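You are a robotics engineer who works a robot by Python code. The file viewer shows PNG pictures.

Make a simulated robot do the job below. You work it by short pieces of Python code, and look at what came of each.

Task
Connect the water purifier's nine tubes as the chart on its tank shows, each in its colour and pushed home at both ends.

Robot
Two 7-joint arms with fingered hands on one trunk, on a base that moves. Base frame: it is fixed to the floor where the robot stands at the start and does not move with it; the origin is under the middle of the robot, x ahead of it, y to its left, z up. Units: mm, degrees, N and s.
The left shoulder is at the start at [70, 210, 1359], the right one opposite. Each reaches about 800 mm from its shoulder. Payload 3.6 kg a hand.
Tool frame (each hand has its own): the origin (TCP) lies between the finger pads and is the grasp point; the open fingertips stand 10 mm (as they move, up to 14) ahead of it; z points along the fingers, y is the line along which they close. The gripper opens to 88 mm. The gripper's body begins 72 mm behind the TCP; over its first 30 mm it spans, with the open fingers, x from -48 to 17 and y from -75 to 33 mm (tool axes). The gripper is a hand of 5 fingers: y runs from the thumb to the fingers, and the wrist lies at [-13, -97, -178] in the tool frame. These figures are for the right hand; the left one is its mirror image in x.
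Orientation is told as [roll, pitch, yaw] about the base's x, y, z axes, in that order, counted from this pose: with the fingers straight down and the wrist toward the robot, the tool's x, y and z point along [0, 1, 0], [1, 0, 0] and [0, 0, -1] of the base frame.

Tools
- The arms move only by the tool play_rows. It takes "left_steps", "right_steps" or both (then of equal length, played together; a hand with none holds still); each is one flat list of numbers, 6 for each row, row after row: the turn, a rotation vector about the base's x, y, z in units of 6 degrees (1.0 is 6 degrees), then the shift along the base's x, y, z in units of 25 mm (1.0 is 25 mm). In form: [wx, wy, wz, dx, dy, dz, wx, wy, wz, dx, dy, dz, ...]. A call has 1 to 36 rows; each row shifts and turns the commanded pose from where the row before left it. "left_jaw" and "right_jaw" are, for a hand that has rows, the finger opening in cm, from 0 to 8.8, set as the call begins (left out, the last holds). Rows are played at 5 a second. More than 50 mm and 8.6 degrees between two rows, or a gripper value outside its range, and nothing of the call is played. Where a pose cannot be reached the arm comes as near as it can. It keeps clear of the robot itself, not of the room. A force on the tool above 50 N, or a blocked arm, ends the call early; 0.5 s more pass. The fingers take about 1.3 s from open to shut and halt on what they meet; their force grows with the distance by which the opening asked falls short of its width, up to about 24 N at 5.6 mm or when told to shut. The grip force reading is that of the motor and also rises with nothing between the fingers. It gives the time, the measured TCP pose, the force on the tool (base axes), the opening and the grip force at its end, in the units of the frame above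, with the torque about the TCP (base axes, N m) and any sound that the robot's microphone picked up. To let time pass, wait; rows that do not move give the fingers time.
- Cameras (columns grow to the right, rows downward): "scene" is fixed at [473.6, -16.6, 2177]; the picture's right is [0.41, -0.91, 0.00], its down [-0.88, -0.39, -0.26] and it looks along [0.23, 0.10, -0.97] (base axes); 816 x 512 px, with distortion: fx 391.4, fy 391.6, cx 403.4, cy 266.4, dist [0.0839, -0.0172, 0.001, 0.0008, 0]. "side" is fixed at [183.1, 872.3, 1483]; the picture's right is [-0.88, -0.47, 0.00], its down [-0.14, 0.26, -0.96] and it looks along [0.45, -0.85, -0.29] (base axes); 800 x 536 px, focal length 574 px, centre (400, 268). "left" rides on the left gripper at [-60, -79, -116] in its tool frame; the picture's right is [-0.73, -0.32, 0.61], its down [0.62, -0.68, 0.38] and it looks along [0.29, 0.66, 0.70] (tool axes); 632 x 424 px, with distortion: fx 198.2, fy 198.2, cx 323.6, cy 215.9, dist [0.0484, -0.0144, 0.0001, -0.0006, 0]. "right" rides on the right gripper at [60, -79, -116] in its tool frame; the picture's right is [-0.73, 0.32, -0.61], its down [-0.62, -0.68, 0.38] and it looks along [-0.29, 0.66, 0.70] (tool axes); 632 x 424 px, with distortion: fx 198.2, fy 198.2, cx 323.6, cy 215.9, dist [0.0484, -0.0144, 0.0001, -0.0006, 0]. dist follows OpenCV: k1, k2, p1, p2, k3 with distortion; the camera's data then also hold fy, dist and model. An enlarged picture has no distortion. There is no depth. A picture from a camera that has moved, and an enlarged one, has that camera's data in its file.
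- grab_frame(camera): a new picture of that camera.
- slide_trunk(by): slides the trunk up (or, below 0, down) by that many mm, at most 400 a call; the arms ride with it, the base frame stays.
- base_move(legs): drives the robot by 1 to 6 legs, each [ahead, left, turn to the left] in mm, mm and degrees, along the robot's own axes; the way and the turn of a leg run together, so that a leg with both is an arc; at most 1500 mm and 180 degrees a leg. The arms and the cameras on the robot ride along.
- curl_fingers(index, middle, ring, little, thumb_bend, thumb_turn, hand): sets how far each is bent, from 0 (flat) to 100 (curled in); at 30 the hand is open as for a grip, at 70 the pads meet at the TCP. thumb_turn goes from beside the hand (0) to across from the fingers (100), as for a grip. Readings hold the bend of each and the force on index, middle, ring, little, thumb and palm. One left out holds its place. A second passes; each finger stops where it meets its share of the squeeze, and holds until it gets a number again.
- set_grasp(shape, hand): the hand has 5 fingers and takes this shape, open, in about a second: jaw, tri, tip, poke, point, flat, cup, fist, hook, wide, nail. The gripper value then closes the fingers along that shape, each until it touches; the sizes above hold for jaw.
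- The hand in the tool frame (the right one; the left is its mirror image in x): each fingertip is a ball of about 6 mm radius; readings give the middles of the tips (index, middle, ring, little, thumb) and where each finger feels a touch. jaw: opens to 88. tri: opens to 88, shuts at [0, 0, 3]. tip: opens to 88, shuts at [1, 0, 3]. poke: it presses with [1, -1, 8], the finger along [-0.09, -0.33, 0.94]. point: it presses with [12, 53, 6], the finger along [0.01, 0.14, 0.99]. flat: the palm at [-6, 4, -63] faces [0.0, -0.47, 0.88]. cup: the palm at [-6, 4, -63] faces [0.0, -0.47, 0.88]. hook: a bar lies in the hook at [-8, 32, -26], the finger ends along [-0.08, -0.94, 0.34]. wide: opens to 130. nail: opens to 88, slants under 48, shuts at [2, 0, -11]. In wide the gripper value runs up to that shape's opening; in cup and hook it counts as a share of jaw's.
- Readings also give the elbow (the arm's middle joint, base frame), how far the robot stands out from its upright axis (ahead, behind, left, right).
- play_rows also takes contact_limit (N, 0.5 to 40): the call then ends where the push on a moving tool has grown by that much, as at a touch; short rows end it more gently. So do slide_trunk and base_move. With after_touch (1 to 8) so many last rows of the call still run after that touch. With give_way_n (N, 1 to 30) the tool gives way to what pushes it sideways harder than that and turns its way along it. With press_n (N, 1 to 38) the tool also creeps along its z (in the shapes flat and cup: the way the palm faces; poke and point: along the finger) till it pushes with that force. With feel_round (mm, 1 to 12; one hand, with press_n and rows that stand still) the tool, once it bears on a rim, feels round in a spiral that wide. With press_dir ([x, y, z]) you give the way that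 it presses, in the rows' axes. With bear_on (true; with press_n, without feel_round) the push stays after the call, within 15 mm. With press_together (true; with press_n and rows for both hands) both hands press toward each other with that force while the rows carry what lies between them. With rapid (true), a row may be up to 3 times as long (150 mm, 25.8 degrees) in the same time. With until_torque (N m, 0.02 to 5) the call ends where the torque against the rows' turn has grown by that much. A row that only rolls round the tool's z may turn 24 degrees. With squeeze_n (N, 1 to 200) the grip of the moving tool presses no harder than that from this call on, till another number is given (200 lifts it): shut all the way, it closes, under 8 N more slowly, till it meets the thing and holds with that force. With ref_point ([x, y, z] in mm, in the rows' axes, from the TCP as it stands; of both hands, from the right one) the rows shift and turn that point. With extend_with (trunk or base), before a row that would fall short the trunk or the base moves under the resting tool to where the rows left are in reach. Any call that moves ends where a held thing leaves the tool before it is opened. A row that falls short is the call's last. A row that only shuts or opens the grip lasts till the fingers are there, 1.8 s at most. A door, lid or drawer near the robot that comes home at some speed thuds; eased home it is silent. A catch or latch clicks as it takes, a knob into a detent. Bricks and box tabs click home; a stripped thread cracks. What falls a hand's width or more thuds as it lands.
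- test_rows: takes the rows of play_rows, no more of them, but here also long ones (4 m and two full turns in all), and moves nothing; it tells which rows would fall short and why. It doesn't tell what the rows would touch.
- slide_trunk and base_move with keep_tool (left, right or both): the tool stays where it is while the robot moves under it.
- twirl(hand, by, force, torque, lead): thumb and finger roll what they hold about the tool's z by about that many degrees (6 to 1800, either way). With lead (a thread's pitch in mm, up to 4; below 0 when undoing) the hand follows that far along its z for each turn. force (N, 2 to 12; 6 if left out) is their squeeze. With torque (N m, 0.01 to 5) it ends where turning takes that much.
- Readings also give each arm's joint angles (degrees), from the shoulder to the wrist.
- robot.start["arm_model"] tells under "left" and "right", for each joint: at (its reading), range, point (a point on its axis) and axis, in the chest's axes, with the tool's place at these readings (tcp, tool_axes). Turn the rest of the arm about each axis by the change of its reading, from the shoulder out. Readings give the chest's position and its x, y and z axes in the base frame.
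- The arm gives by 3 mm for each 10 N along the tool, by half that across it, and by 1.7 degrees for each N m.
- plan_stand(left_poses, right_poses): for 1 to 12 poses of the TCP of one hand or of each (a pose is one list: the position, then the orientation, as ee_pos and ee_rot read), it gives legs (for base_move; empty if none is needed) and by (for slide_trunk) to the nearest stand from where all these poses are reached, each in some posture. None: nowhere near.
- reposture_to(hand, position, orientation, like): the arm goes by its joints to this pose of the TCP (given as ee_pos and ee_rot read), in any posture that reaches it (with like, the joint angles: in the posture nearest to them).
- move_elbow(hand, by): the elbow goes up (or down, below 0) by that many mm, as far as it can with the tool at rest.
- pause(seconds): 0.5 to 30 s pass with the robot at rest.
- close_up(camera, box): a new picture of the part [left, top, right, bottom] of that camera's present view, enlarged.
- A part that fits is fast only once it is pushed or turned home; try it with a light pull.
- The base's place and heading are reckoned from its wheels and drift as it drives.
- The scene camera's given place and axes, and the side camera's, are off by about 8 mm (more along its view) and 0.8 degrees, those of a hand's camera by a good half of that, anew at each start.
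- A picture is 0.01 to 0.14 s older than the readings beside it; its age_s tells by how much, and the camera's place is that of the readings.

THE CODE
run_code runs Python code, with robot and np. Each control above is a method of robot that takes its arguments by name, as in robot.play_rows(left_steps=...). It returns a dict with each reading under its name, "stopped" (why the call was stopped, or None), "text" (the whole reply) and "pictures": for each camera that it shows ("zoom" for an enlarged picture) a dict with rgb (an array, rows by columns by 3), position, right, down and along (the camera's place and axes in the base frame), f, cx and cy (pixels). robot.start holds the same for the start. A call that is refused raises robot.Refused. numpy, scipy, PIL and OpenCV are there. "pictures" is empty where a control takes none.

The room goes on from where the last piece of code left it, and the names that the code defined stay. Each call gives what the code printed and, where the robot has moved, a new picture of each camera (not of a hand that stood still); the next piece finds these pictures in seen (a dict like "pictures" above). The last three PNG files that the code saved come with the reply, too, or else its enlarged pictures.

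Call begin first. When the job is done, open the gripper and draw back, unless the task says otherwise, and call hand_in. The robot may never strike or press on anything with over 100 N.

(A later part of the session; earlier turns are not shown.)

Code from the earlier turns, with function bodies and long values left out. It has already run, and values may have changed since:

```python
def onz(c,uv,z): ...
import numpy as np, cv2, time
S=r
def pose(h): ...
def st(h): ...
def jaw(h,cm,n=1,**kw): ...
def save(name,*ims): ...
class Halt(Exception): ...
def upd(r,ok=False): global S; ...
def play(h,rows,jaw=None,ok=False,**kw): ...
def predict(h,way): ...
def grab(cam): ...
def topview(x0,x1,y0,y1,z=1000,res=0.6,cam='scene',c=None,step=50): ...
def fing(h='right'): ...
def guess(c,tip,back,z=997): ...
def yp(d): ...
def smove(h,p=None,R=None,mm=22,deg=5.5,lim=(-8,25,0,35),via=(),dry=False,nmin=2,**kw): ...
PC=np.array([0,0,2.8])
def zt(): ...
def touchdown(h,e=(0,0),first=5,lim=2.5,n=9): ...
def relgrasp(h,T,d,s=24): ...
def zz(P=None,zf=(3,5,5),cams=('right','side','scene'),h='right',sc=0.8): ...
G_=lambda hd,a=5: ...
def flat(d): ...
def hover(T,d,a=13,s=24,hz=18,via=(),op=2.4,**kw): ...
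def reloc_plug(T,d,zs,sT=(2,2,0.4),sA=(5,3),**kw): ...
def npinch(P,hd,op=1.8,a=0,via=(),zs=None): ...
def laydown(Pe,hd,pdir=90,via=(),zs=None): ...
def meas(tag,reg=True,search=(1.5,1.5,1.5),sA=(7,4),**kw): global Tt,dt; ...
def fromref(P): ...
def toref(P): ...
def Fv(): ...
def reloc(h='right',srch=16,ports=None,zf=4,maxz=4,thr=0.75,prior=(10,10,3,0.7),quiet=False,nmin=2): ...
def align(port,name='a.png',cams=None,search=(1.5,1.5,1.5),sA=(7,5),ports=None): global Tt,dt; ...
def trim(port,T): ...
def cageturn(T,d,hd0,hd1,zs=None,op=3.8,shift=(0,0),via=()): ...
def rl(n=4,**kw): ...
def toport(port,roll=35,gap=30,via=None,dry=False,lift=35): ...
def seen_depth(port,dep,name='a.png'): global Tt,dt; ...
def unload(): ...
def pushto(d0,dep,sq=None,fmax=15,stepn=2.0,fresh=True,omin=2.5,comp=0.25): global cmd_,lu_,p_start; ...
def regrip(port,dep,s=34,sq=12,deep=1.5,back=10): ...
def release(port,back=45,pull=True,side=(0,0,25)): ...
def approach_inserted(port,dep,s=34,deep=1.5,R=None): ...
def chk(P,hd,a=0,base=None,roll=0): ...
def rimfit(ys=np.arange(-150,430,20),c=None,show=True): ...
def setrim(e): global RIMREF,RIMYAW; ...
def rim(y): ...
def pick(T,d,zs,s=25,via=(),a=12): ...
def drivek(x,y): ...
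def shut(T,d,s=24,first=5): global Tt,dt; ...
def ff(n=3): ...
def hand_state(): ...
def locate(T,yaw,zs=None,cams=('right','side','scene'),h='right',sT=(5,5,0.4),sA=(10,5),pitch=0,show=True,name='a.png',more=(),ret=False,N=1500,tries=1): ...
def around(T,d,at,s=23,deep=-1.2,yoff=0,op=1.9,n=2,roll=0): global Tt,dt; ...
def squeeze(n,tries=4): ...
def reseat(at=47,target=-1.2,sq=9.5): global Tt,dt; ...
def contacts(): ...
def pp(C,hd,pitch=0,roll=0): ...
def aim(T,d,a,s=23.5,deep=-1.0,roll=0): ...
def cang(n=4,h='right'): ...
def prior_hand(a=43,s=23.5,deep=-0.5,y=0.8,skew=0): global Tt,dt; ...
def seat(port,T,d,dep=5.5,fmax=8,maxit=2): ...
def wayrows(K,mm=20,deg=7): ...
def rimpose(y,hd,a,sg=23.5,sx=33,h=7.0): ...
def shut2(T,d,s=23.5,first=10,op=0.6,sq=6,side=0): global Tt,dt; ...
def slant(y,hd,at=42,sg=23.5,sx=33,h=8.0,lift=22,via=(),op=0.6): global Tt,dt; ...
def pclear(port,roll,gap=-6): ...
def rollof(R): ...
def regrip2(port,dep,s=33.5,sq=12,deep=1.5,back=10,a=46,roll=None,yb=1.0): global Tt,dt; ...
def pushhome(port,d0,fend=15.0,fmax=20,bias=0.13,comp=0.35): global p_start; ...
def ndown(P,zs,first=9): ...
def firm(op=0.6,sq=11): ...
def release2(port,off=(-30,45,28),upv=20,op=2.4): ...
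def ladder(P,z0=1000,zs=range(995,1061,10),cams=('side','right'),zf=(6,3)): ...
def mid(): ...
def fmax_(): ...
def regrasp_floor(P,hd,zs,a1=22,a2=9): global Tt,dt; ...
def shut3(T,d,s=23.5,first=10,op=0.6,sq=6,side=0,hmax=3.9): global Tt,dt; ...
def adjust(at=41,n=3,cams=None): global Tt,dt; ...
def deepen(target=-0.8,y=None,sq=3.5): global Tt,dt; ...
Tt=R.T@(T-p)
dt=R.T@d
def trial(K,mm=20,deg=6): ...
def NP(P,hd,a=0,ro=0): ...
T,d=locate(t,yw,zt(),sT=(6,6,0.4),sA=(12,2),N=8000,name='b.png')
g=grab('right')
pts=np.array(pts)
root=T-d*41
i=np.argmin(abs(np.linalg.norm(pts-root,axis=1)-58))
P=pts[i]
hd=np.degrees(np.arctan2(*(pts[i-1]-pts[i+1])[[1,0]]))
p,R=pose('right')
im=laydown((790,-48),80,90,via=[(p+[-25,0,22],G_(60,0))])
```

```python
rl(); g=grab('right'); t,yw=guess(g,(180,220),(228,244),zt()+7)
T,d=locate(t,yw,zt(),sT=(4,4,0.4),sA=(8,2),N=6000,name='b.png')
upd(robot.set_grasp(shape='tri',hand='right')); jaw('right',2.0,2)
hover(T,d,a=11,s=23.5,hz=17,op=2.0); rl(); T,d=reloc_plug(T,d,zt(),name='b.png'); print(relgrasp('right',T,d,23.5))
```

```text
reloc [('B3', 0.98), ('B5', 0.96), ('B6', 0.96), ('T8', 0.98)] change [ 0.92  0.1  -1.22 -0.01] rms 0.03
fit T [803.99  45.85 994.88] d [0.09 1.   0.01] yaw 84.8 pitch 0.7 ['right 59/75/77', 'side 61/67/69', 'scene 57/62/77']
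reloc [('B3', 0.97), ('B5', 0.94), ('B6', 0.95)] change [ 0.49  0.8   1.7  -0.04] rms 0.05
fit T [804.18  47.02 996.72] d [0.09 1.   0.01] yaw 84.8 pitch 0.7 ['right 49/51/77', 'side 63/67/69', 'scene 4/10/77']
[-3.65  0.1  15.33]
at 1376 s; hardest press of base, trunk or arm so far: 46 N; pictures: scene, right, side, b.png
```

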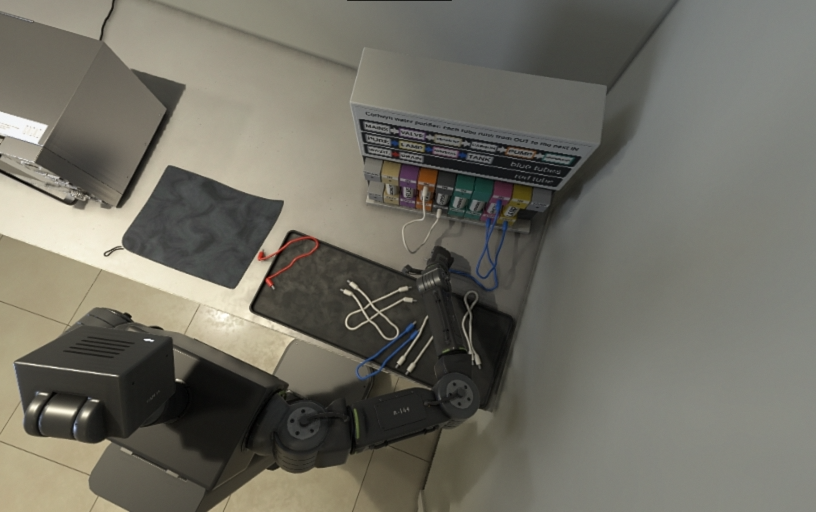

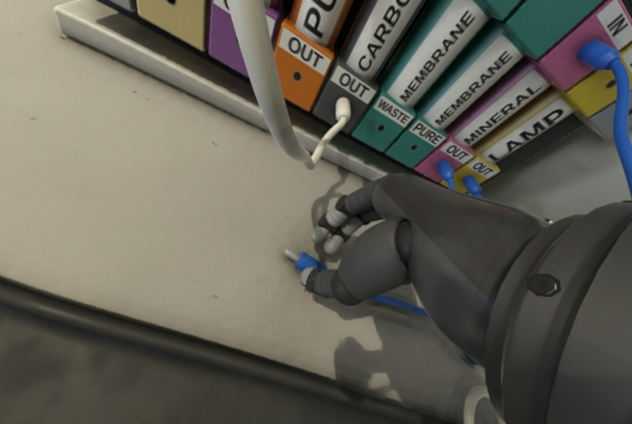

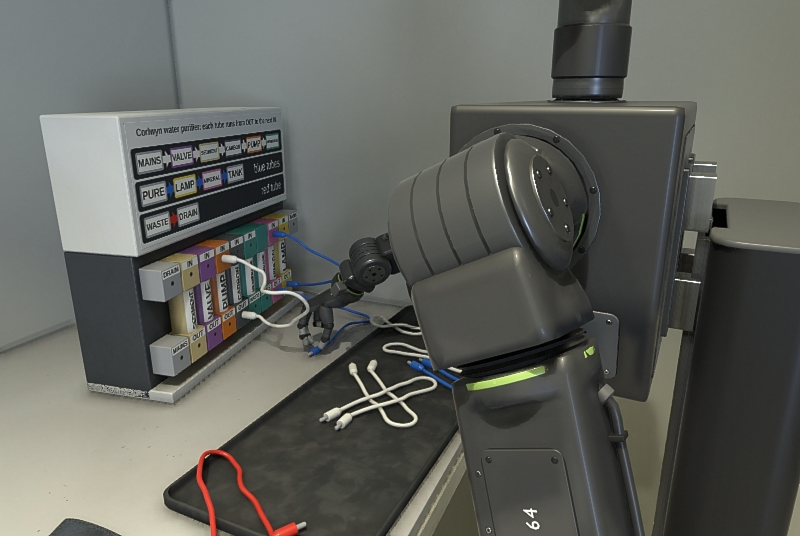

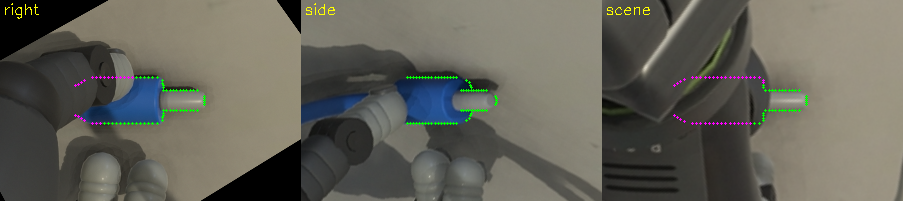

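```python
def steepen(at=51,n=4,Tmin=-6,dzs=1.2,cams=None):
    global Tt,dt
    ims=[]
    for k in range(n+1):
        ims.append(meas('slant',search=(1.3,1.3,1.2),sA=(8,7),cams=cams)); s_,dp,a_=hand_state(); A=cang(4)
        p,R=pose('right'); C=p+R@(Tt-dt*24); print('  state',np.round([s_,dp,a_],1),'plug',np.round(yp(R@dt),1),'centre-rim',C-rim(C[1]),'F',Fv())
        if (a_>at and A[2]<6) or A[2]<Tmin or A[0]<22 or k==n: break
        play('right',[[0,0,0,0,0,-dzs/25]]+[[0]*6]*2); prior_hand(a_+dzs*3.5,s_,dp+0.3,1.0,np.degrees(np.arcsin(dt[1])))
    return np.vstack(ims[-3:])
shut3(T,d,first=9,hmax=4.6)
slant(5,57,h=9.3)
im=steepen(n=2); save('a.png',im)
```

```text
>> stopped in row 7 (right hand): the force on the tool changed by as much as was asked; the commanded pose now lies on the row's line, as far along as the tool got
  rel at touch [ 0.32 -1.74  2.38] PCz-Cz 2.3
  tips [[8.0, 11.0, 3.7], [-7.5, 9.1, 3.5], [-0.3, -12.3, 1.5]] touch [[7.8, 6.2, 2.3], [-8.7, 6.9, 6.3], [-0.1, -7.9, 2.6]] f [2.5, 5.8, 0.1, 0.1, 6.2, 0.1] open 11.4 grip 6.2 t 1380.5
  at rim I 2.0 M 3.8 T 6.2 o 10.3 t 1382.1 [-0.43  0.04 -0.62]
  turned I 1.4 M 1.5 T 2.8 o 11.3 [0.6, -0.1, 1.7] [-0.88 -0.1  -1.65]
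  contact angles I 12 M -30 T 13 I 1.9 M 1.7 T 3.7 o 10.6 y [ 10.1  11.  -10.7]
reloc [('B2', 0.97), ('B1', 0.98), ('B5', 0.96)] change [ 0.84 -1.49  0.08 -0.06] rms 0.06
slant t 1385.0 grip 4.7 [1.9, 1.7, 0.0, 0.1, 3.7, 0.1]
fit T [ 749.37   32.93 1014.35] d [0.43 0.9  0.  ] yaw 64.2 pitch 0.0 ['right 9/28/75', 'side 45/54/77', 'scene 46/46/75']
  in hand: tip [17.16 -0.08 19.01] a 42.0 skew -7.1 s 23.4 y 2.8 deep -0.6
  contact angles I 17 M -39 T 5 I 2.2 M 2.0 T 4.3 o 9.1 y [ 10.2  11.1 -10.7]
  state [23.4 -0.7 42. ] plug [64.2  0. ] centre-rim [ 5.94 -0.    7.01] F [-0.2   0.6   3.22]
at 1386 s; hardest press of base, trunk or arm so far: 46 N; pictures: scene, right, side, a.png
```

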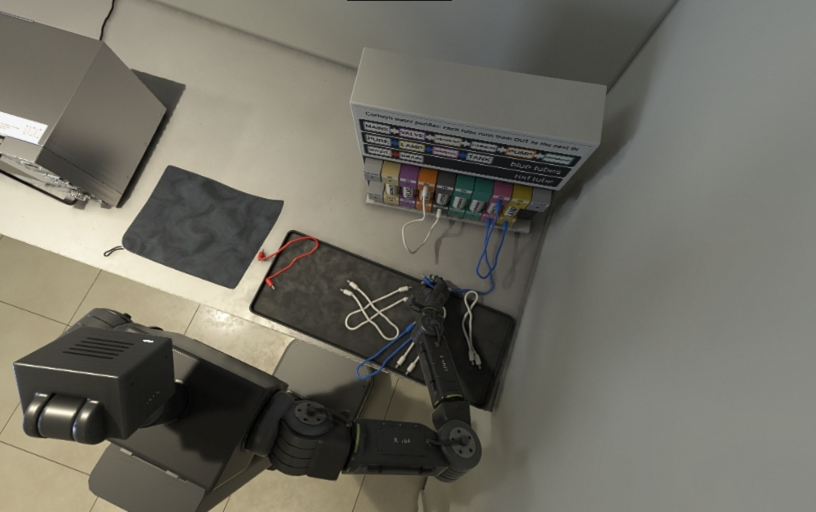

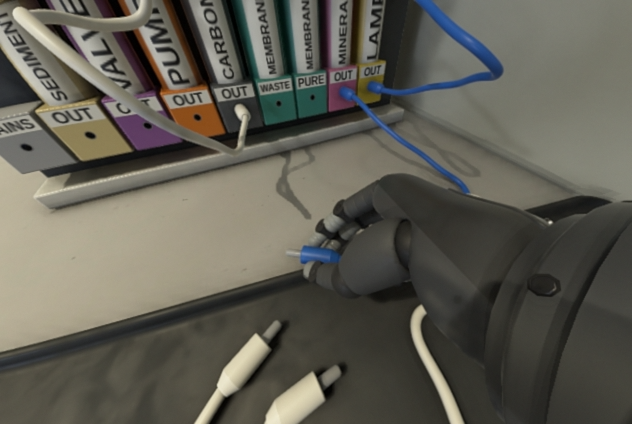

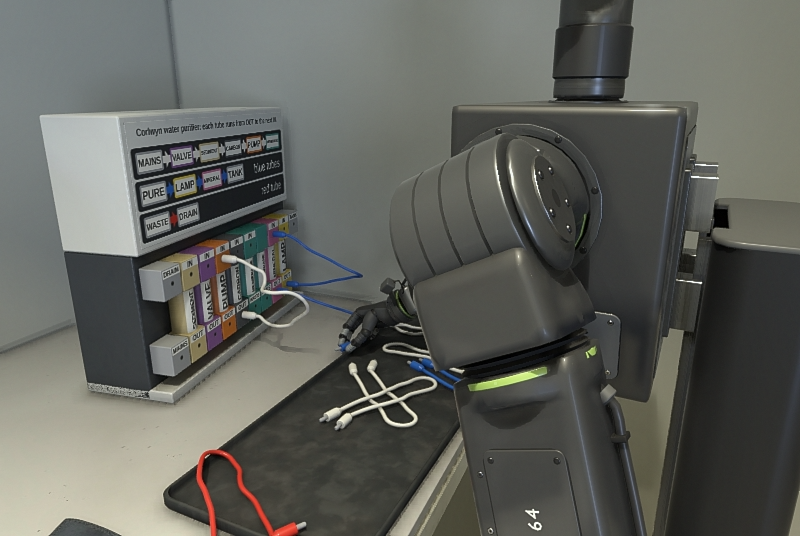

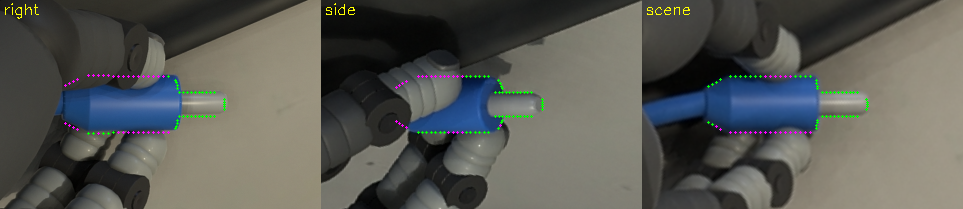

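```python
play('right',[[0,0,0,0,0,2.5/25],[0,0,0,2/25,0,0],[0,0,0,2/25,0,0]]+[[0]*6]); print(Fv()); cang(3)
for k in range(3):
    play('right',[[0,0,0,0,0,-1.5/25]]+[[0]*6]*2); print(Fv()); A=cang(3)
    if Fv()[2]>2.0: break
prior_hand(46,23.5,-1,1.5,-4)
im=meas('tail',search=(1.3,1.3,1.2),sA=(9,7)); p,R=pose('right'); C=p+R@(Tt-dt*24); print(C-rim(C[1])); save('a.png',im); save('b.png',*zz(C,zf=(3,6,6)))
```

```text
[-1.85  0.91  0.5 ]
  contact angles I 31 M -34 T 50 I 1.2 M 2.0 T 4.6 o 7.5 y [  9.   10.9 -13.1]
[-1.37 -0.18  1.3 ]
  contact angles I 22 M -27 T 57 I 1.8 M 2.4 T 5.5 o 8.5 y [  9.3   9.9 -11.5]
[-2.72 -0.05  2.81]
  contact angles I 34 M -29 T 62 I 1.9 M 2.2 T 8.3 o 7.9 y [  8.8   9.6 -12.9]
reloc [('B2', 0.76), ('B1', 0.98), ('B5', 0.96)] change [-0.95  0.83 -0.3  -0.03] rms 0.35
tail t 1391.7 grip 4.6 [1.9, 2.2, 0.1, 0.1, 8.3, 0.0]
fit T [ 749.87   34.5  1014.61] d [0.41 0.91 0.  ] yaw 65.5 pitch 0.0 ['right 30/36/75', 'side 49/54/77', 'scene 46/48/75']
  in hand: tip [17.2  -2.56 19.31] a 42.1 skew -8.3 s 24.0 y 0.9 deep -0.7
[8.12 0.   7.46]
at 1392 s; hardest press of base, trunk or arm so far: 46 N; pictures: scene, right, side, a.png, b.png
```

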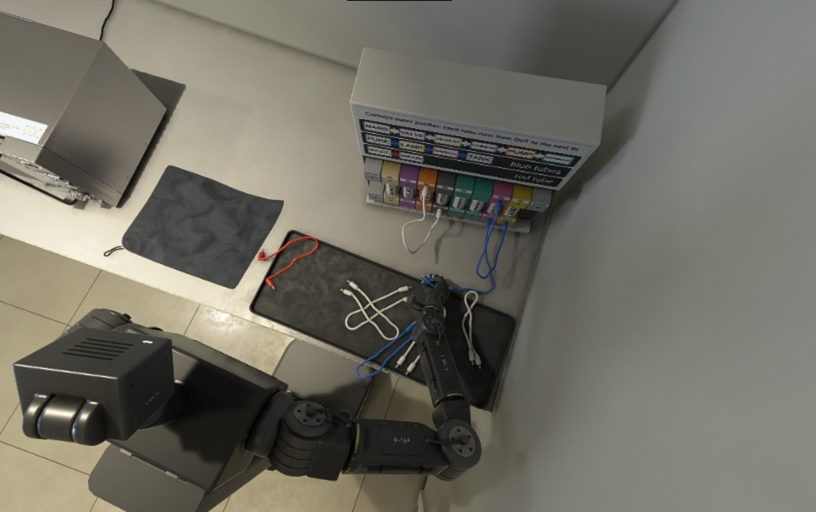

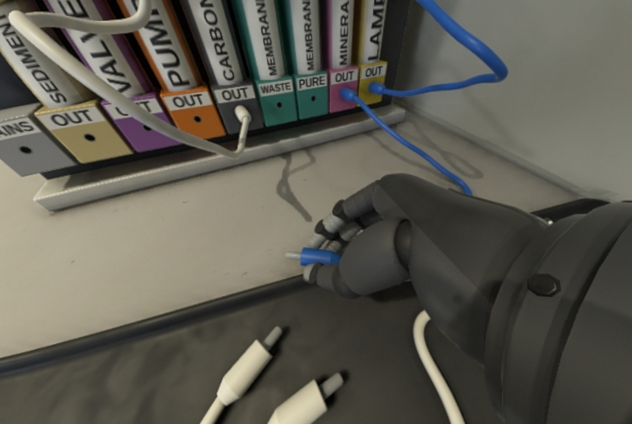

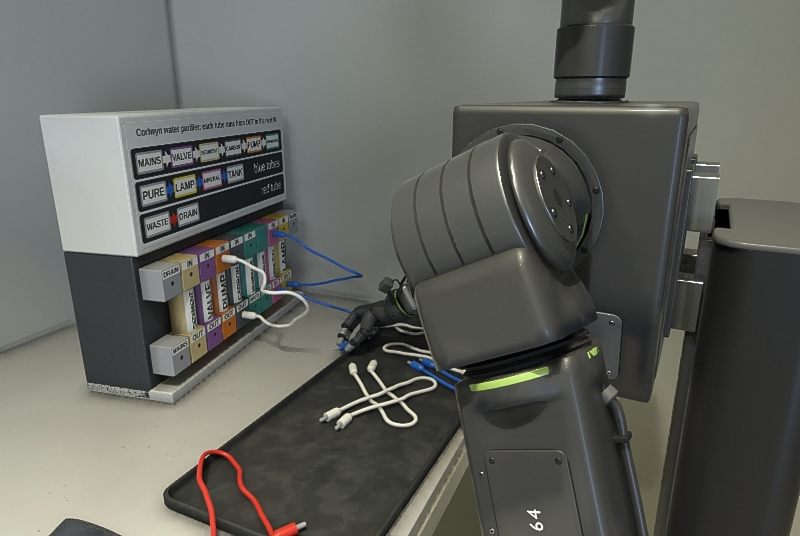

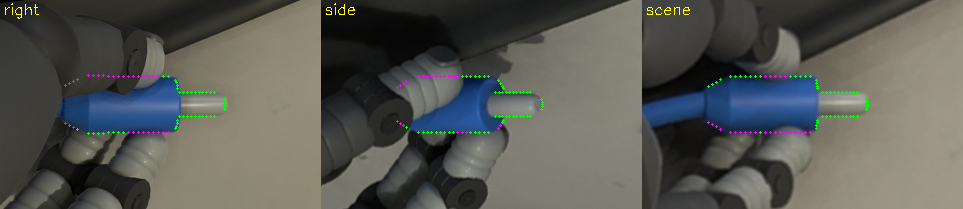

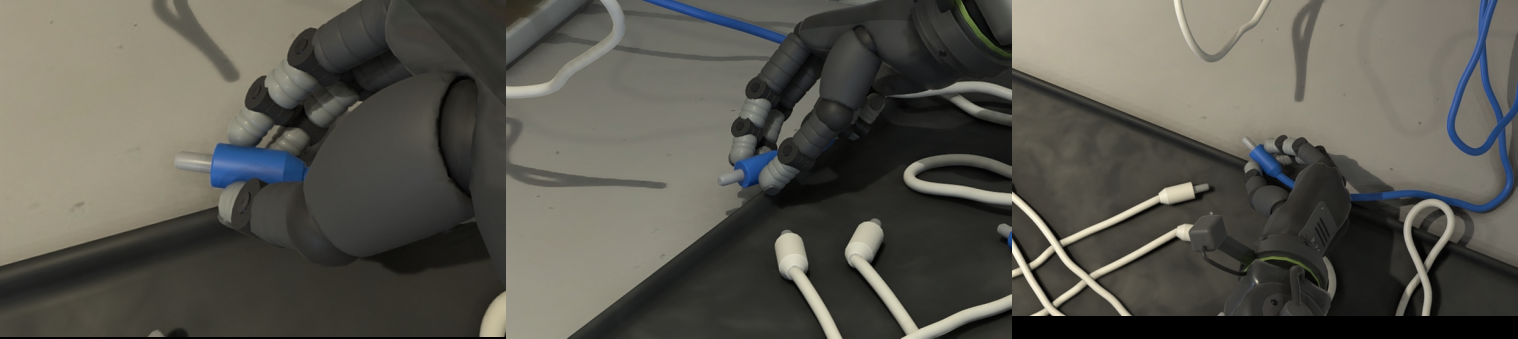

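```python
play('right',[[0,0,0,-1/25,0,2/25],[0,0,0,0,0,2/25]]+[[0]*6]); print(Fv()); cang(3)
play('right',[[0]*6]*4,0.6,squeeze_n=9); cang(3)
play('right',[[0,0,0,0,0,3/25]]+[[0]*6]*2); cang(4)
im=meas('air',search=(1.3,1.3,1.2),sA=(8,7)); contacts(); save('a.png',im)
```

```text
[0.7  0.87 0.1 ]
  contact angles I 25 M -52 T 10 I 1.8 M 2.2 T 3.7 o 9.4 y [  9.6   9.8 -11.2]
  contact angles I 6 M -37 T -12 I 1.4 M 2.2 T 2.6 o 5.9 y [  9.   10.1 -11.3]
  contact angles I 14 M -37 T -19 I 1.4 M 2.2 T 2.8 o 6.2 y [  9.5  10.1 -11.3]
reloc [('B3', 0.99), ('B1', 0.99), ('B5', 0.96)] change [ 2.03 -0.16  0.06 -0.07] rms 0.06
air t 1398.5 grip 0.2 [1.4, 2.2, 0.1, 0.0, 2.8, 0.0]
fit T [ 750.82   36.08 1019.64] d [0.33 0.94 0.01] yaw 70.7 pitch 0.8 ['right 14/41/75', 'side 48/56/77', 'scene 44/48/75']
  in hand: tip [18.38 -3.54 20.41] a 41.2 skew -13.5 s 25.5 y 2.4 deep -1.2
  tips: I s21.1 y8.3 up4.9 r9.7 ang31 | M s33.2 y6.0 up-4.6 r7.6 ang-38 | R s72.8 y-18.3 up25.7 r31.5 ang55 | L s81.7 y-23.3 up24.2 r33.6 ang46 | T s23.5 y-13.6 up-0.2 r13.6 ang-1
  touch: s21.4 y3.6 up4.1 ang48 | s32.5 y2.5 up-2.5 ang-45 | s23.0 y-10.2 up0.7 ang4
at 1400 s; hardest press of base, trunk or arm so far: 46 N; pictures: scene, right, side, a.png
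```

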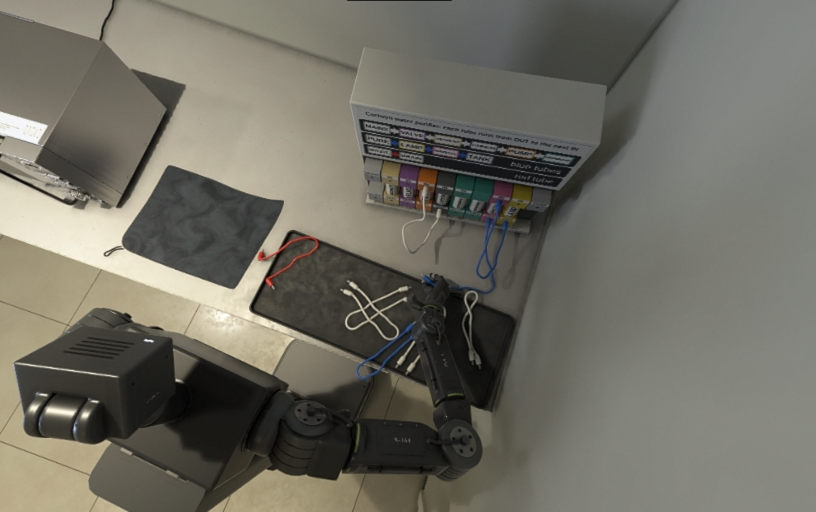

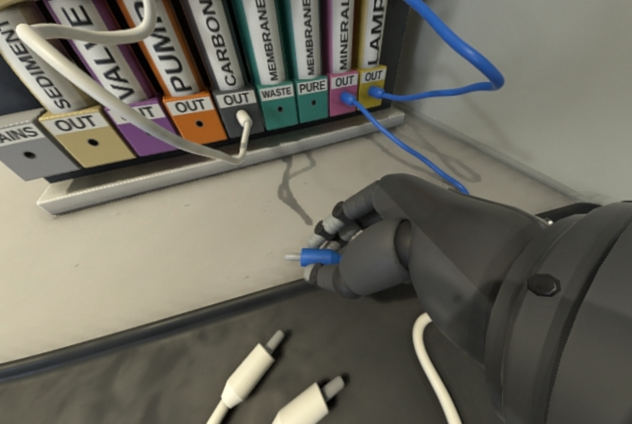

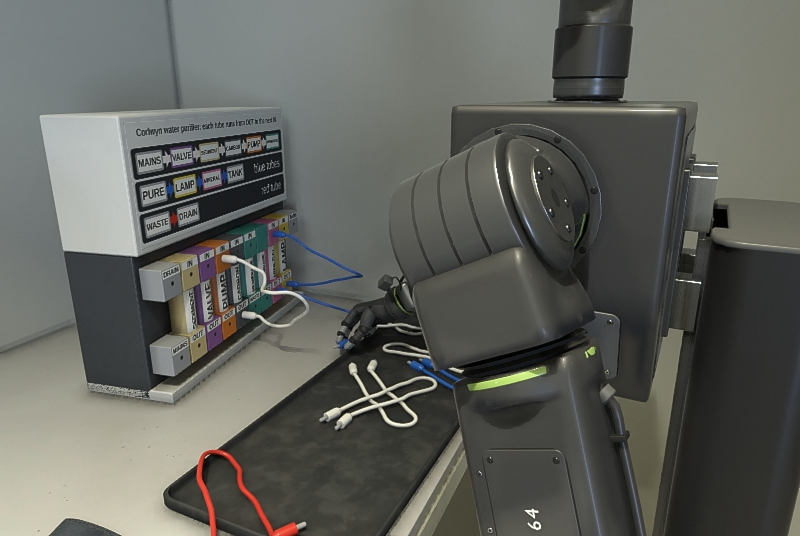

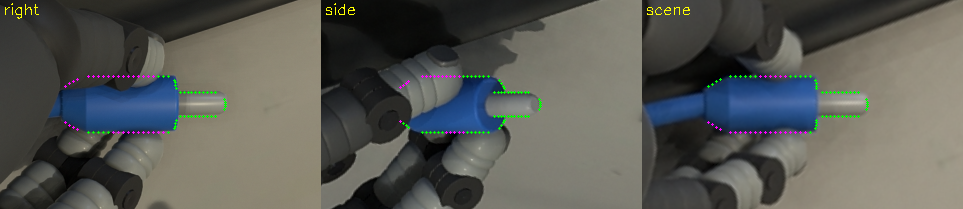

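```python
p,R=pose('right'); C=p+R@(Tt-dt*24); print(C, yp(R@dt))
Cn=rim(5)+[0.5,0,7.5]; R1=G_(70,43); 
Tl=Tt.copy(); p1=Cn-R1@(Tt-dt*24)
smove('right',p1,R1,via=[(p1+[0,0,4],R1)],mm=8,deg=4); print(Fv()); cang(2); st('right')
play('right',[[0]*6]*4,1.6); fing()
prior_hand(43,24.5,-1,1.5,-3)
im=meas('loose',search=(1.4,1.4,1.3),sA=(10,8)); p,R=pose('right'); C=p+R@(Tt-dt*24); print(C-rim(C[1])); save('a.png',im); save('b.png',*zz(C,zf=(3,6,6)))
```

```text
[ 742.9    13.43 1019.29] (70.73752750755698, 0.826704545517301)
[-0.5   0.52  0.2 ]
  contact angles I 7 M -30 T -14 I 1.5 M 2.3 T 2.8 o 6.2 y [  9.5  10.1 -11.3]
right t 1405.9 p [732.2, 0.6, 1017.5] rot [43.1, 0.0, -20.0] F [1.1, 0.5, 0.3] M [-0.01, 0.0, 0.03] open 6.2 grip 0.4 
   q [36.4, 71.5, -73.9, 98.2, 7.8, -7.9, 120.7] elbow [374.8, -184.6, 1302.1]
  tips [[7.7, 12.4, 2.7], [-6.8, 13.1, 3.0], [-0.1, -11.3, 2.7]] touch [[5.7, 6.9, 2.4], [-5.6, 9.4, -1.0], [1.8, -5.3, 1.9]] f [0.4, 0.8, 0.0, 0.0, 1.0, 0.0] open 13.5 grip 1.4 t 1408.0
reloc [('B5', 0.97), ('B6', 0.96)] change [-1.41 -0.33  0.22  0.  ] rms 0.04
loose t 1408.0 grip 1.4 [0.4, 0.8, 0.0, 0.0, 1.0, 0.0]
fit T [ 737.     23.89 1008.87] d [ 0.03  1.   -0.05] yaw 88.4 pitch -2.7 ['right 5/21/75', 'side 18/22/69', 'scene 38/42/77']
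  in hand: tip [11.31 -3.36 22.4 ] a 46.0 skew -18.4 s 21.9 y 3.5 deep -5.5
[3.88 0.   2.59]
at 1408 s; hardest press of base, trunk or arm so far: 46 N; pictures: scene, right, side, a.png, b.png
```

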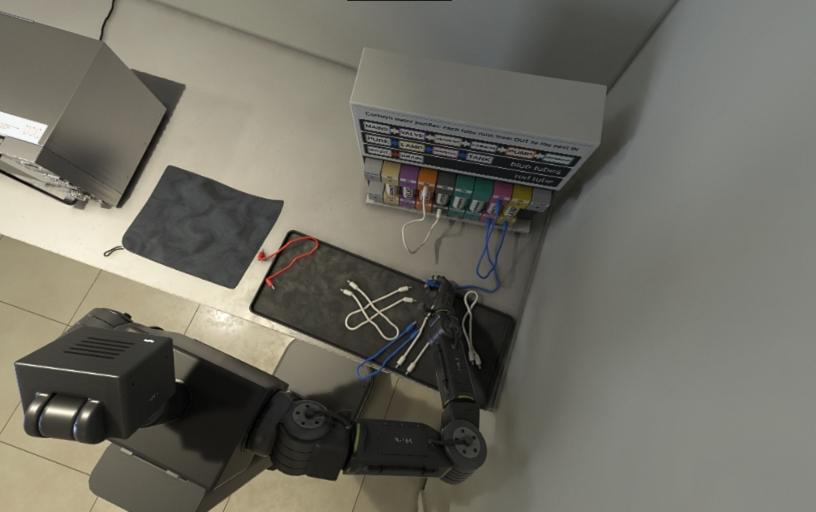

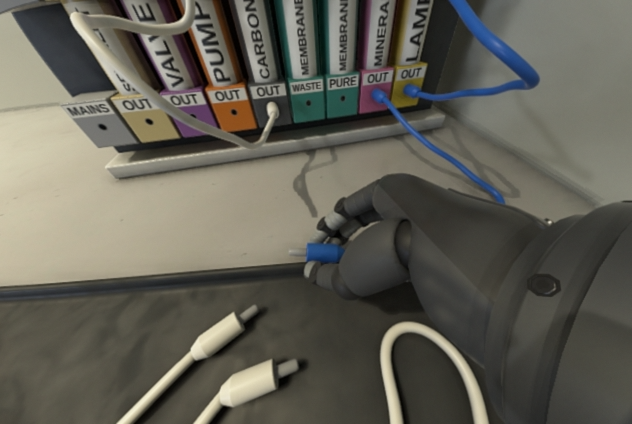

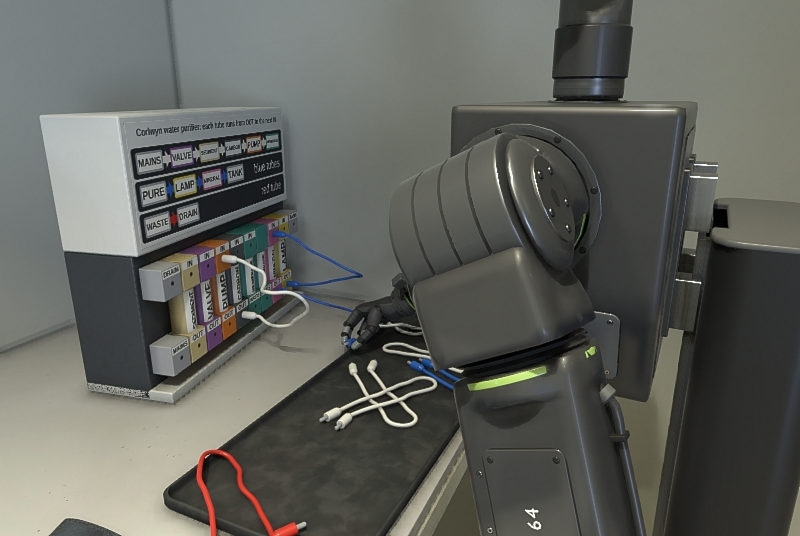

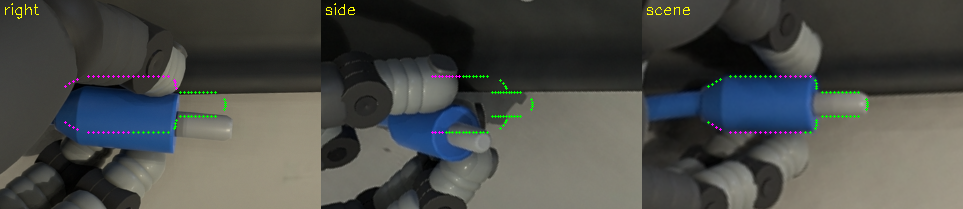

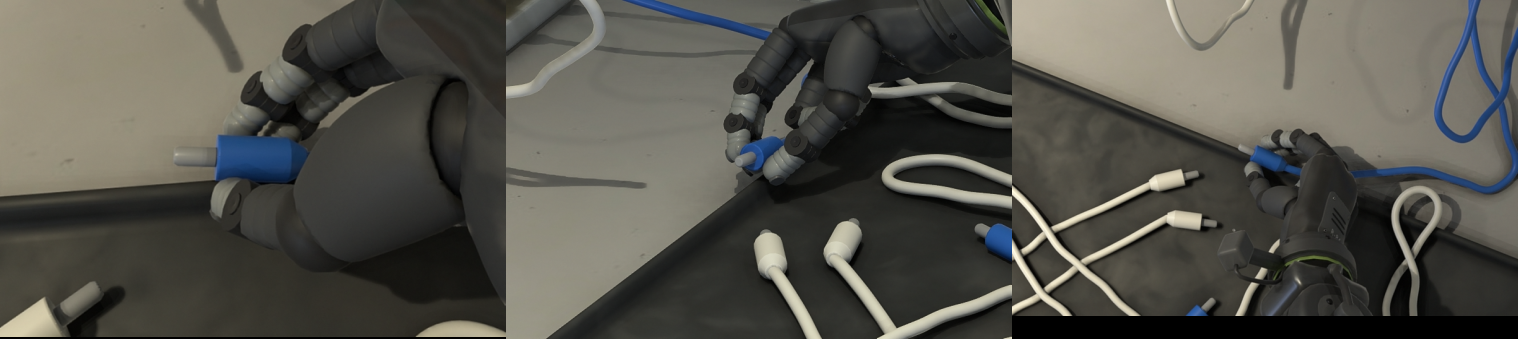

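```python
play('right',[[0]*6]*2); fing()
prior_hand(36,23,2.5,3.5,-18)
im=meas('loose',search=(1.6,1.6,1.3),sA=(10,8)); p,R=pose('right'); C=p+R@(Tt-dt*24); print(C-rim(C[1])); save('a.png',im); contacts()
```

```text
tips [[7.7, 12.4, 2.7], [-6.6, 12.9, 3.9], [0.1, -11.2, 2.8]] touch [[5.1, 6.8, 2.5], [-6.3, 8.3, -0.4], [3.2, -8.4, 1.8]] f [0.4, 0.5, 0.0, 0.0, 0.6, 0.0] open 10.4 grip 0.4 t 1408.6
reloc [('B5', 0.97)] change [-0.01 -0.03 -0.04 -0.  ] rms 0.00
loose t 1408.6 grip 0.4 [0.4, 0.5, 0.0, 0.0, 0.6, 0.0]
fit T [ 731.9    23.18 1024.56] d [-0.07  0.98  0.2 ] yaw 94.2 pitch 11.8 ['right 53/54/77', 'side 48/48/64', 'scene 45/50/77']
  in hand: tip [20.27 -7.91  9.29] a 30.2 skew -23.7 s 22.2 y 1.0 deep 4.6
[ 1.16  0.   12.26]
  tips: I s21.1 y12.9 up-0.6 r12.9 ang-3 | M s32.1 y8.7 up-8.8 r12.4 ang-46 | R s60.2 y-23.9 up29.1 r37.6 ang51 | L s69.6 y-29.9 up29.3 r41.9 ang44 | T s17.6 y-11.3 up-4.5 r12.2 ang-22
  touch: s21.0 y6.8 up-1.8 ang-14 | s32.0 y3.7 up-5.0 ang-54 | s16.8 y-7.9 up-2.1 ang-15
at 1410 s; hardest press of base, trunk or arm so far: 46 N; pictures: scene, right, side, a.png
```

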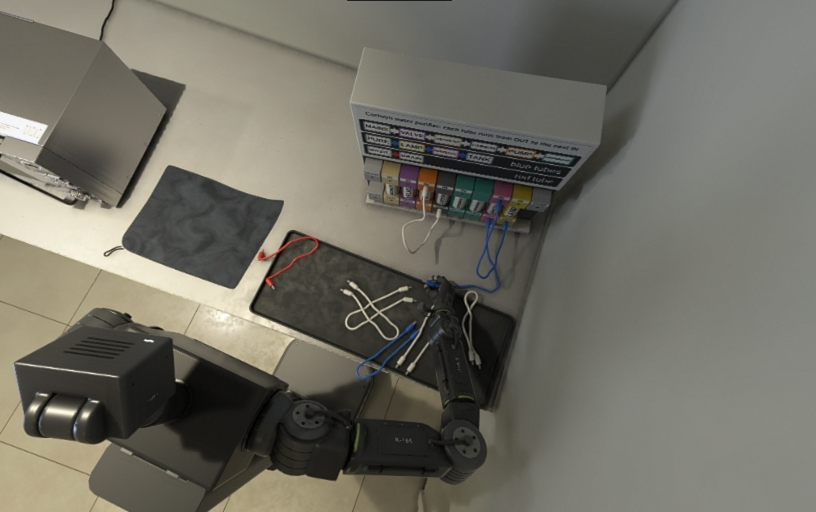

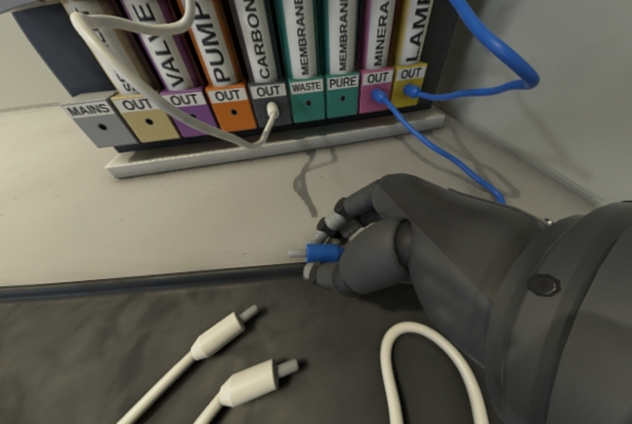

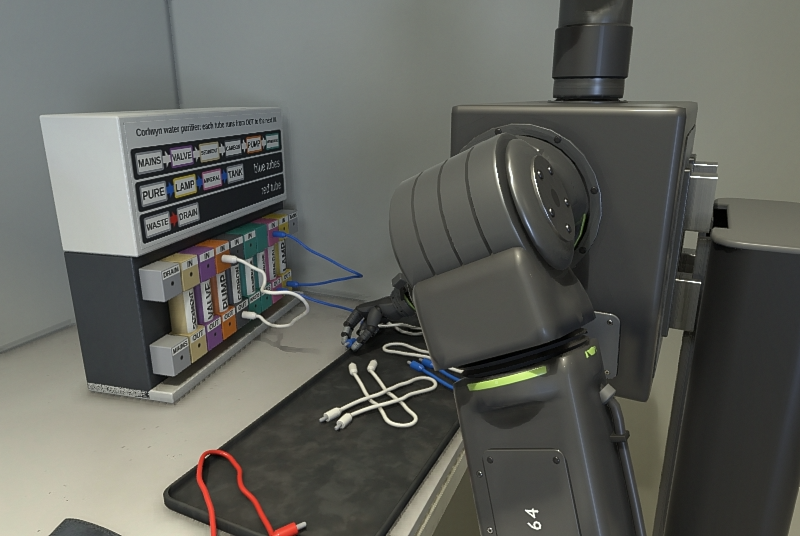

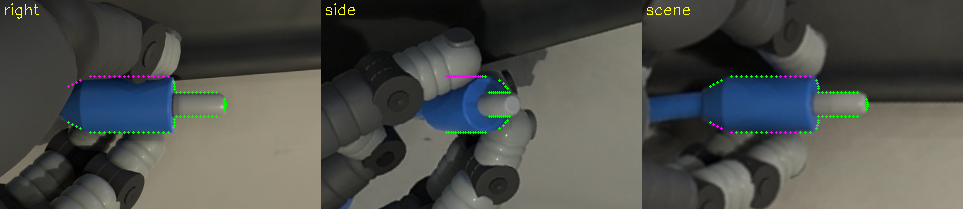

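```python
p,R=pose('right'); R1=G_(66,18); p1=np.array([790,10,zt()+14])-R1@PC
smove('right',p1,R1,via=[(p+[0,0,6],R),(np.r_[p1[:2],p[2]+4],G_(66,28))],mm=14); fing()
touchdown('right',(0,0),first=2,lim=2.0,n=5); fing()
play('right',[[0,0,0,0,0,1/25]]+[[0]*6]*4,2.3); fing()
play('right',[[0,0,0,0,0,5/25]]*3+[[0]*6]*2); rl()
save('a.png',*zz([790,15,996],zf=(3,6,6)))
```

```text
tips [[6.1, 13.4, 3.8], [-6.6, 12.9, 3.9], [0.1, -13.7, 2.2]] touch [] f [0.1, 0.1, 0.0, 0.1, 0.0, 0.0] open 13.6 grip 0.3 t 1412.0
  >> stopped in row 5 (right hand): the force on the tool changed by as much as was asked; the commanded pose now lies on the row's line, as far along as the tool got
  tips [[6.1, 13.4, 3.8], [-7.2, 12.6, 3.1], [0.1, -13.7, 2.2]] touch [[-10.3, 11.1, 9.3]] f [0.0, 1.1, 0.1, 0.0, 0.1, 0.0] open 13.6 grip 0.6 t 1413.5
  tips [[7.0, 17.3, 3.8], [-6.6, 17.5, 2.7], [0.1, -18.2, 1.7]] touch [] f [0.0, 0.0, 0.0, 0.1, 0.1, 0.0] open 21.2 grip 0.0 t 1415.0
reloc [('B3', 0.98), ('B2', 0.96), ('B5', 0.95), ('B1', 0.95)] change [-0.32  0.76 -0.82 -0.  ] rms 0.03
at 1416 s; hardest press of base, trunk or arm so far: 46 N; pictures: scene, right, side, a.png
```

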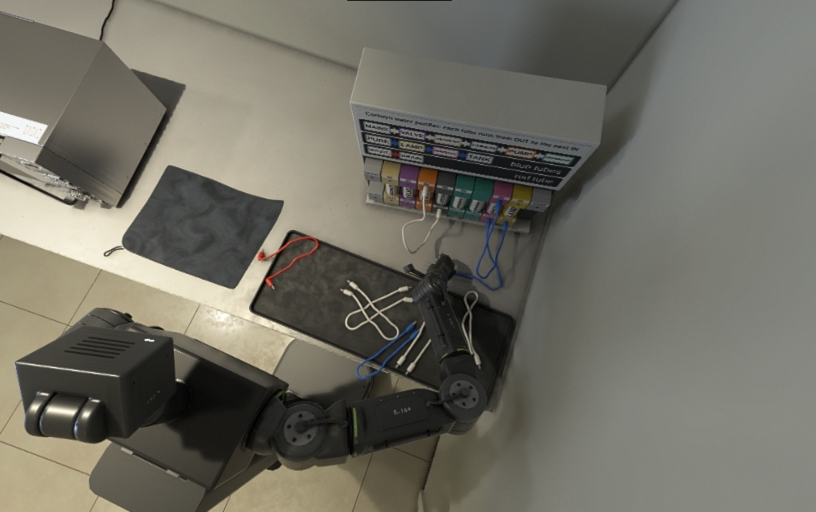

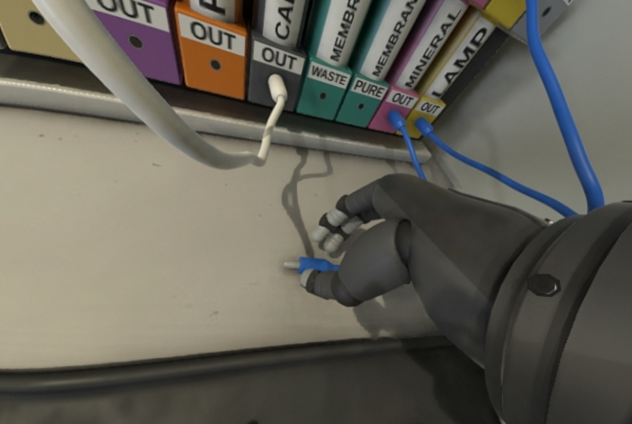

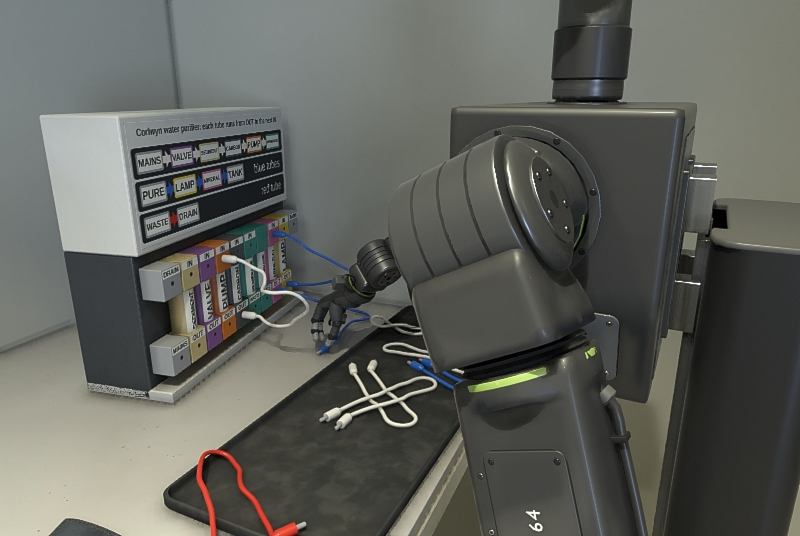

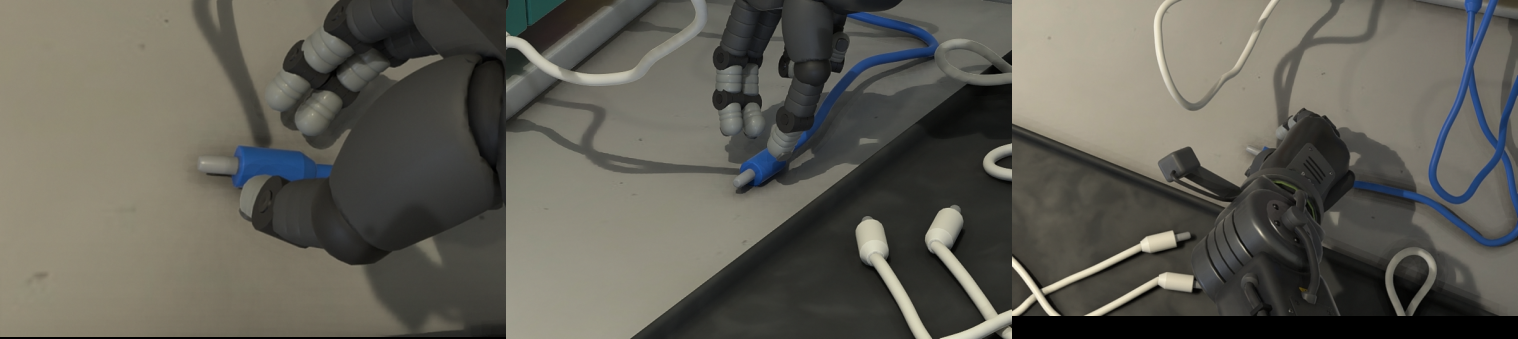

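```python
p,R=pose('right'); g=grab('right'); t,yw=guess(g,(283,264),(335,268),zt()+7); print(t,yw)
T,d=locate(t,yw,zt(),sT=(3,3,0.4),sA=(8,2),N=6000,name='b.png')
def slant2(y,hd1=62,hd2=22,at=42,sg=23.5,sx1=29,sx2=35,h1=9.5,h2=9.0,am=30,lift=22,via=(),op=0.6,y2=None,dry=False,start=None):
    global Tt,dt
    p,R=pose('right') if start is None else start; a0=11 if dry else np.degrees(np.arctan2(dt[2],dt[0])); y2=y-15 if y2 is None else y2
    P=[rimpose(y,hd1,a0,sg,sx1,h1)[:2],rimpose(y,hd1-6,am,sg,sx1+2,h1)[:2],rimpose((y+y2)/2,(hd1+hd2)/2-3,(am+at)/2,sg,sx1+2,h1+0.5)[:2],rimpose(y2,hd2,at,sg,sx2,h2)[:2]]
    p1,R1=P[0]; K=[(p,R),(p+[0,0,lift],R)]+list(via)+[(p1+[0,0,9],R1),(p1+[0,0,2],R1),(p1,R1)]
    mn=predict('right',K[1:]+P[1:]); 
    if dry: print(mn,trial([pose('right')]+K+P[1:])); return
    if mn[1]<1 or mn[0][3]<28: raise Halt('slant path %s'%(mn,))
    play('right',wayrows(K,mm=24,deg=8)); print('  at rim',ff(),'t',S['time'],pose('right')[0]-p1)
    play('right',wayrows(P,deg=6.5)+[[0]*6],op,squeeze_n=4.5); print('  turned',ff(),S['right_wrist_force'],pose('right')[0]-P[-1][0])
    prior_hand(at,sg,-1.5,1.0,-4); cang(2)
hover(T,d,a=11,s=23.5,hz=17,op=2.0); rl(); T,d=reloc_plug(T,d,zt(),name='b.png'); print(relgrasp('right',T,d,23.5))
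p,R=pose('right'); slant2(5,dry=True,start=(p-[0,0,14],R))
```

```text
[791.51  33.48 995.47] 89.82310797859498
fit T [791.64  33.09 995.67] d [ 0.02  1.   -0.01] yaw 89.1 pitch -0.3 ['right 44/50/77', 'side 65/66/69', 'scene 16/19/77']
reloc [('B3', 0.98), ('B5', 0.94), ('B6', 0.95)] change [0.79 0.56 0.88 0.  ] rms 0.01
fit T [792.34  33.67 996.62] d [0.   1.   0.01] yaw 89.9 pitch 0.5 ['right 57/57/77', 'side 66/69/69', 'scene 21/25/77']
[-2.33  1.86 17.99]
(array([ 15.37,  65.66, 127.7 ,  63.36]), np.float64(11.730092750670536), array([ 42.83,  61.07, -82.39, 110.1 ,  -2.58, -69.27, 160.04]), array([ 413.63, -162.57, 1270.85])) (22, 'every row is in reach')
at 1418 s; hardest press of base, trunk or arm so far: 46 N; pictures: scene, right, side, b.png
```

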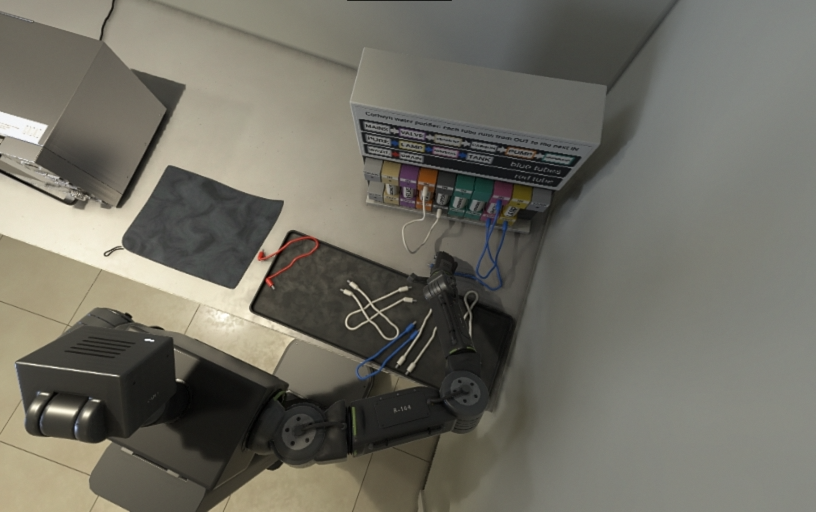

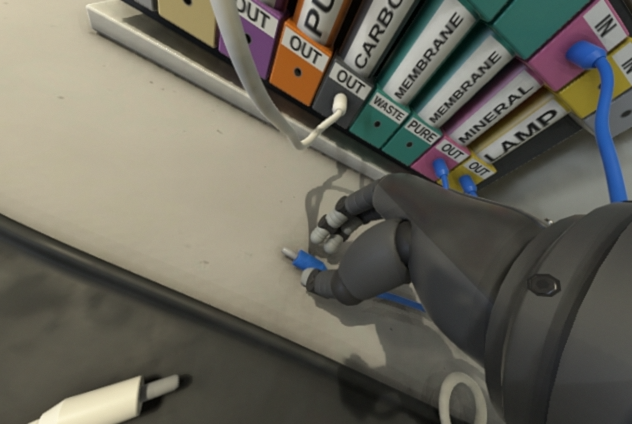

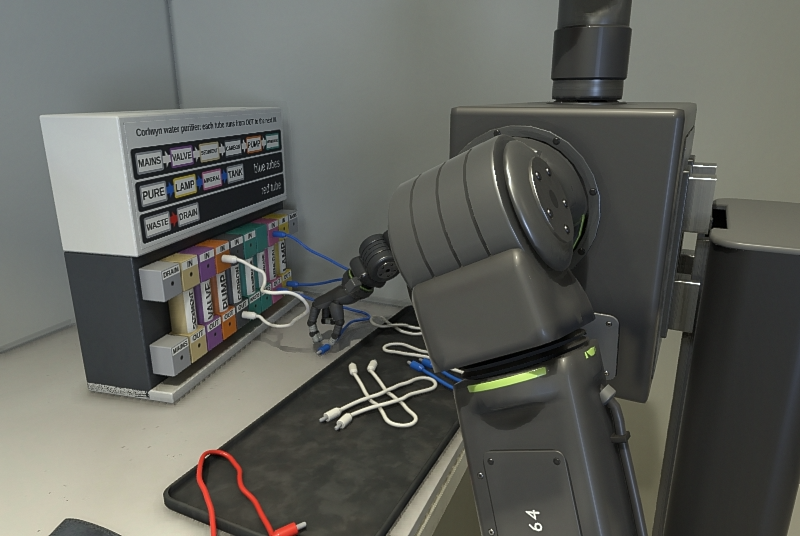

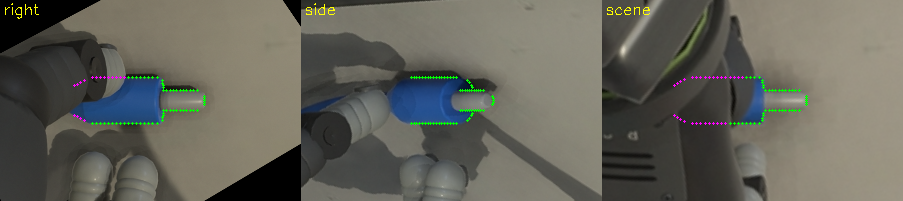

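```python
print(rim(0))
shut3(T,d,first=11,hmax=4.6)
slant2(5)
im=meas('slant',search=(1.4,1.4,1.2),sA=(9,9)); p,R=pose('right'); C=p+R@(Tt-dt*24); print(C-rim(C[1]),Fv()); cang(3); contacts(); save('a.png',im); save('b.png',*zz(C,zf=(3,6,6)))
```

```text
[ 732.97   -0.   1007.45]
  >> stopped in row 7 (right hand): the force on the tool changed by as much as was asked; the commanded pose now lies on the row's line, as far along as the tool got
  rel at touch [-0.86 -1.16  1.35] PCz-Cz 1.5
  tips [[7.4, 10.3, 4.3], [-6.9, 10.7, 2.4], [-0.4, -12.5, 1.4]] touch [[7.1, 6.6, 3.6], [-9.1, 8.1, 6.0], [0.3, -7.9, 3.1]] f [3.2, 4.2, 0.0, 0.0, 5.4, 0.1] open 10.4 grip 6.1 t 1422.2
  at rim I 2.9 M 3.0 T 5.7 o 8.7 t 1423.9 [-1.08 -1.2  -0.1 ]
  turned I 1.5 M 2.4 T 3.8 o 10.4 [1.1, 0.1, 1.4] [-2.17 -1.2  -1.73]
  contact angles I 39 M -39 T 23 I 1.5 M 2.9 T 3.8 o 10.7 y [  8.9  12.1 -10.5]
reloc [('B5', 0.95), ('B6', 0.96)] change [-0.14 -1.41 -0.65 -0.  ] rms 0.01
slant t 1426.8 grip 5.3 [1.5, 2.9, 0.0, 0.0, 3.8, 0.0]
fit T [ 759.86    6.86 1002.23] d [ 0.66  0.65 -0.37] yaw 44.5 pitch -21.7 ['right 29/31/73', 'side 32/36/77', 'scene 34/34/69']
  in hand: tip [ 8.13 -5.87 26.78] a 65.5 skew -20.8 s 25.6 y 3.2 deep -2.5
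[10.93  0.01  4.29] [0.39 0.27 0.  ]
  contact angles I 39 M -45 T 14 I 1.3 M 2.6 T 3.3 o 10.8 y [  8.9  12.1 -10. ]
  tips: I s25.3 y6.2 up8.5 r10.5 ang54 | M s31.6 y7.2 up-5.5 r9.1 ang-38 | R s80.4 y-28.6 up7.1 r29.4 ang14 | L s87.3 y-32.4 up0.4 r32.4 ang1 | T s22.7 y-13.1 up3.0 r13.4 ang13
  touch: s26.4 y2.6 up6.3 ang68 | s32.1 y3.9 up-2.3 ang-30 | s23.6 y-9.4 up2.2 ang13
at 1431 s; hardest press of base, trunk or arm so far: 46 N; pictures: scene, right, side, a.png, b.png
```

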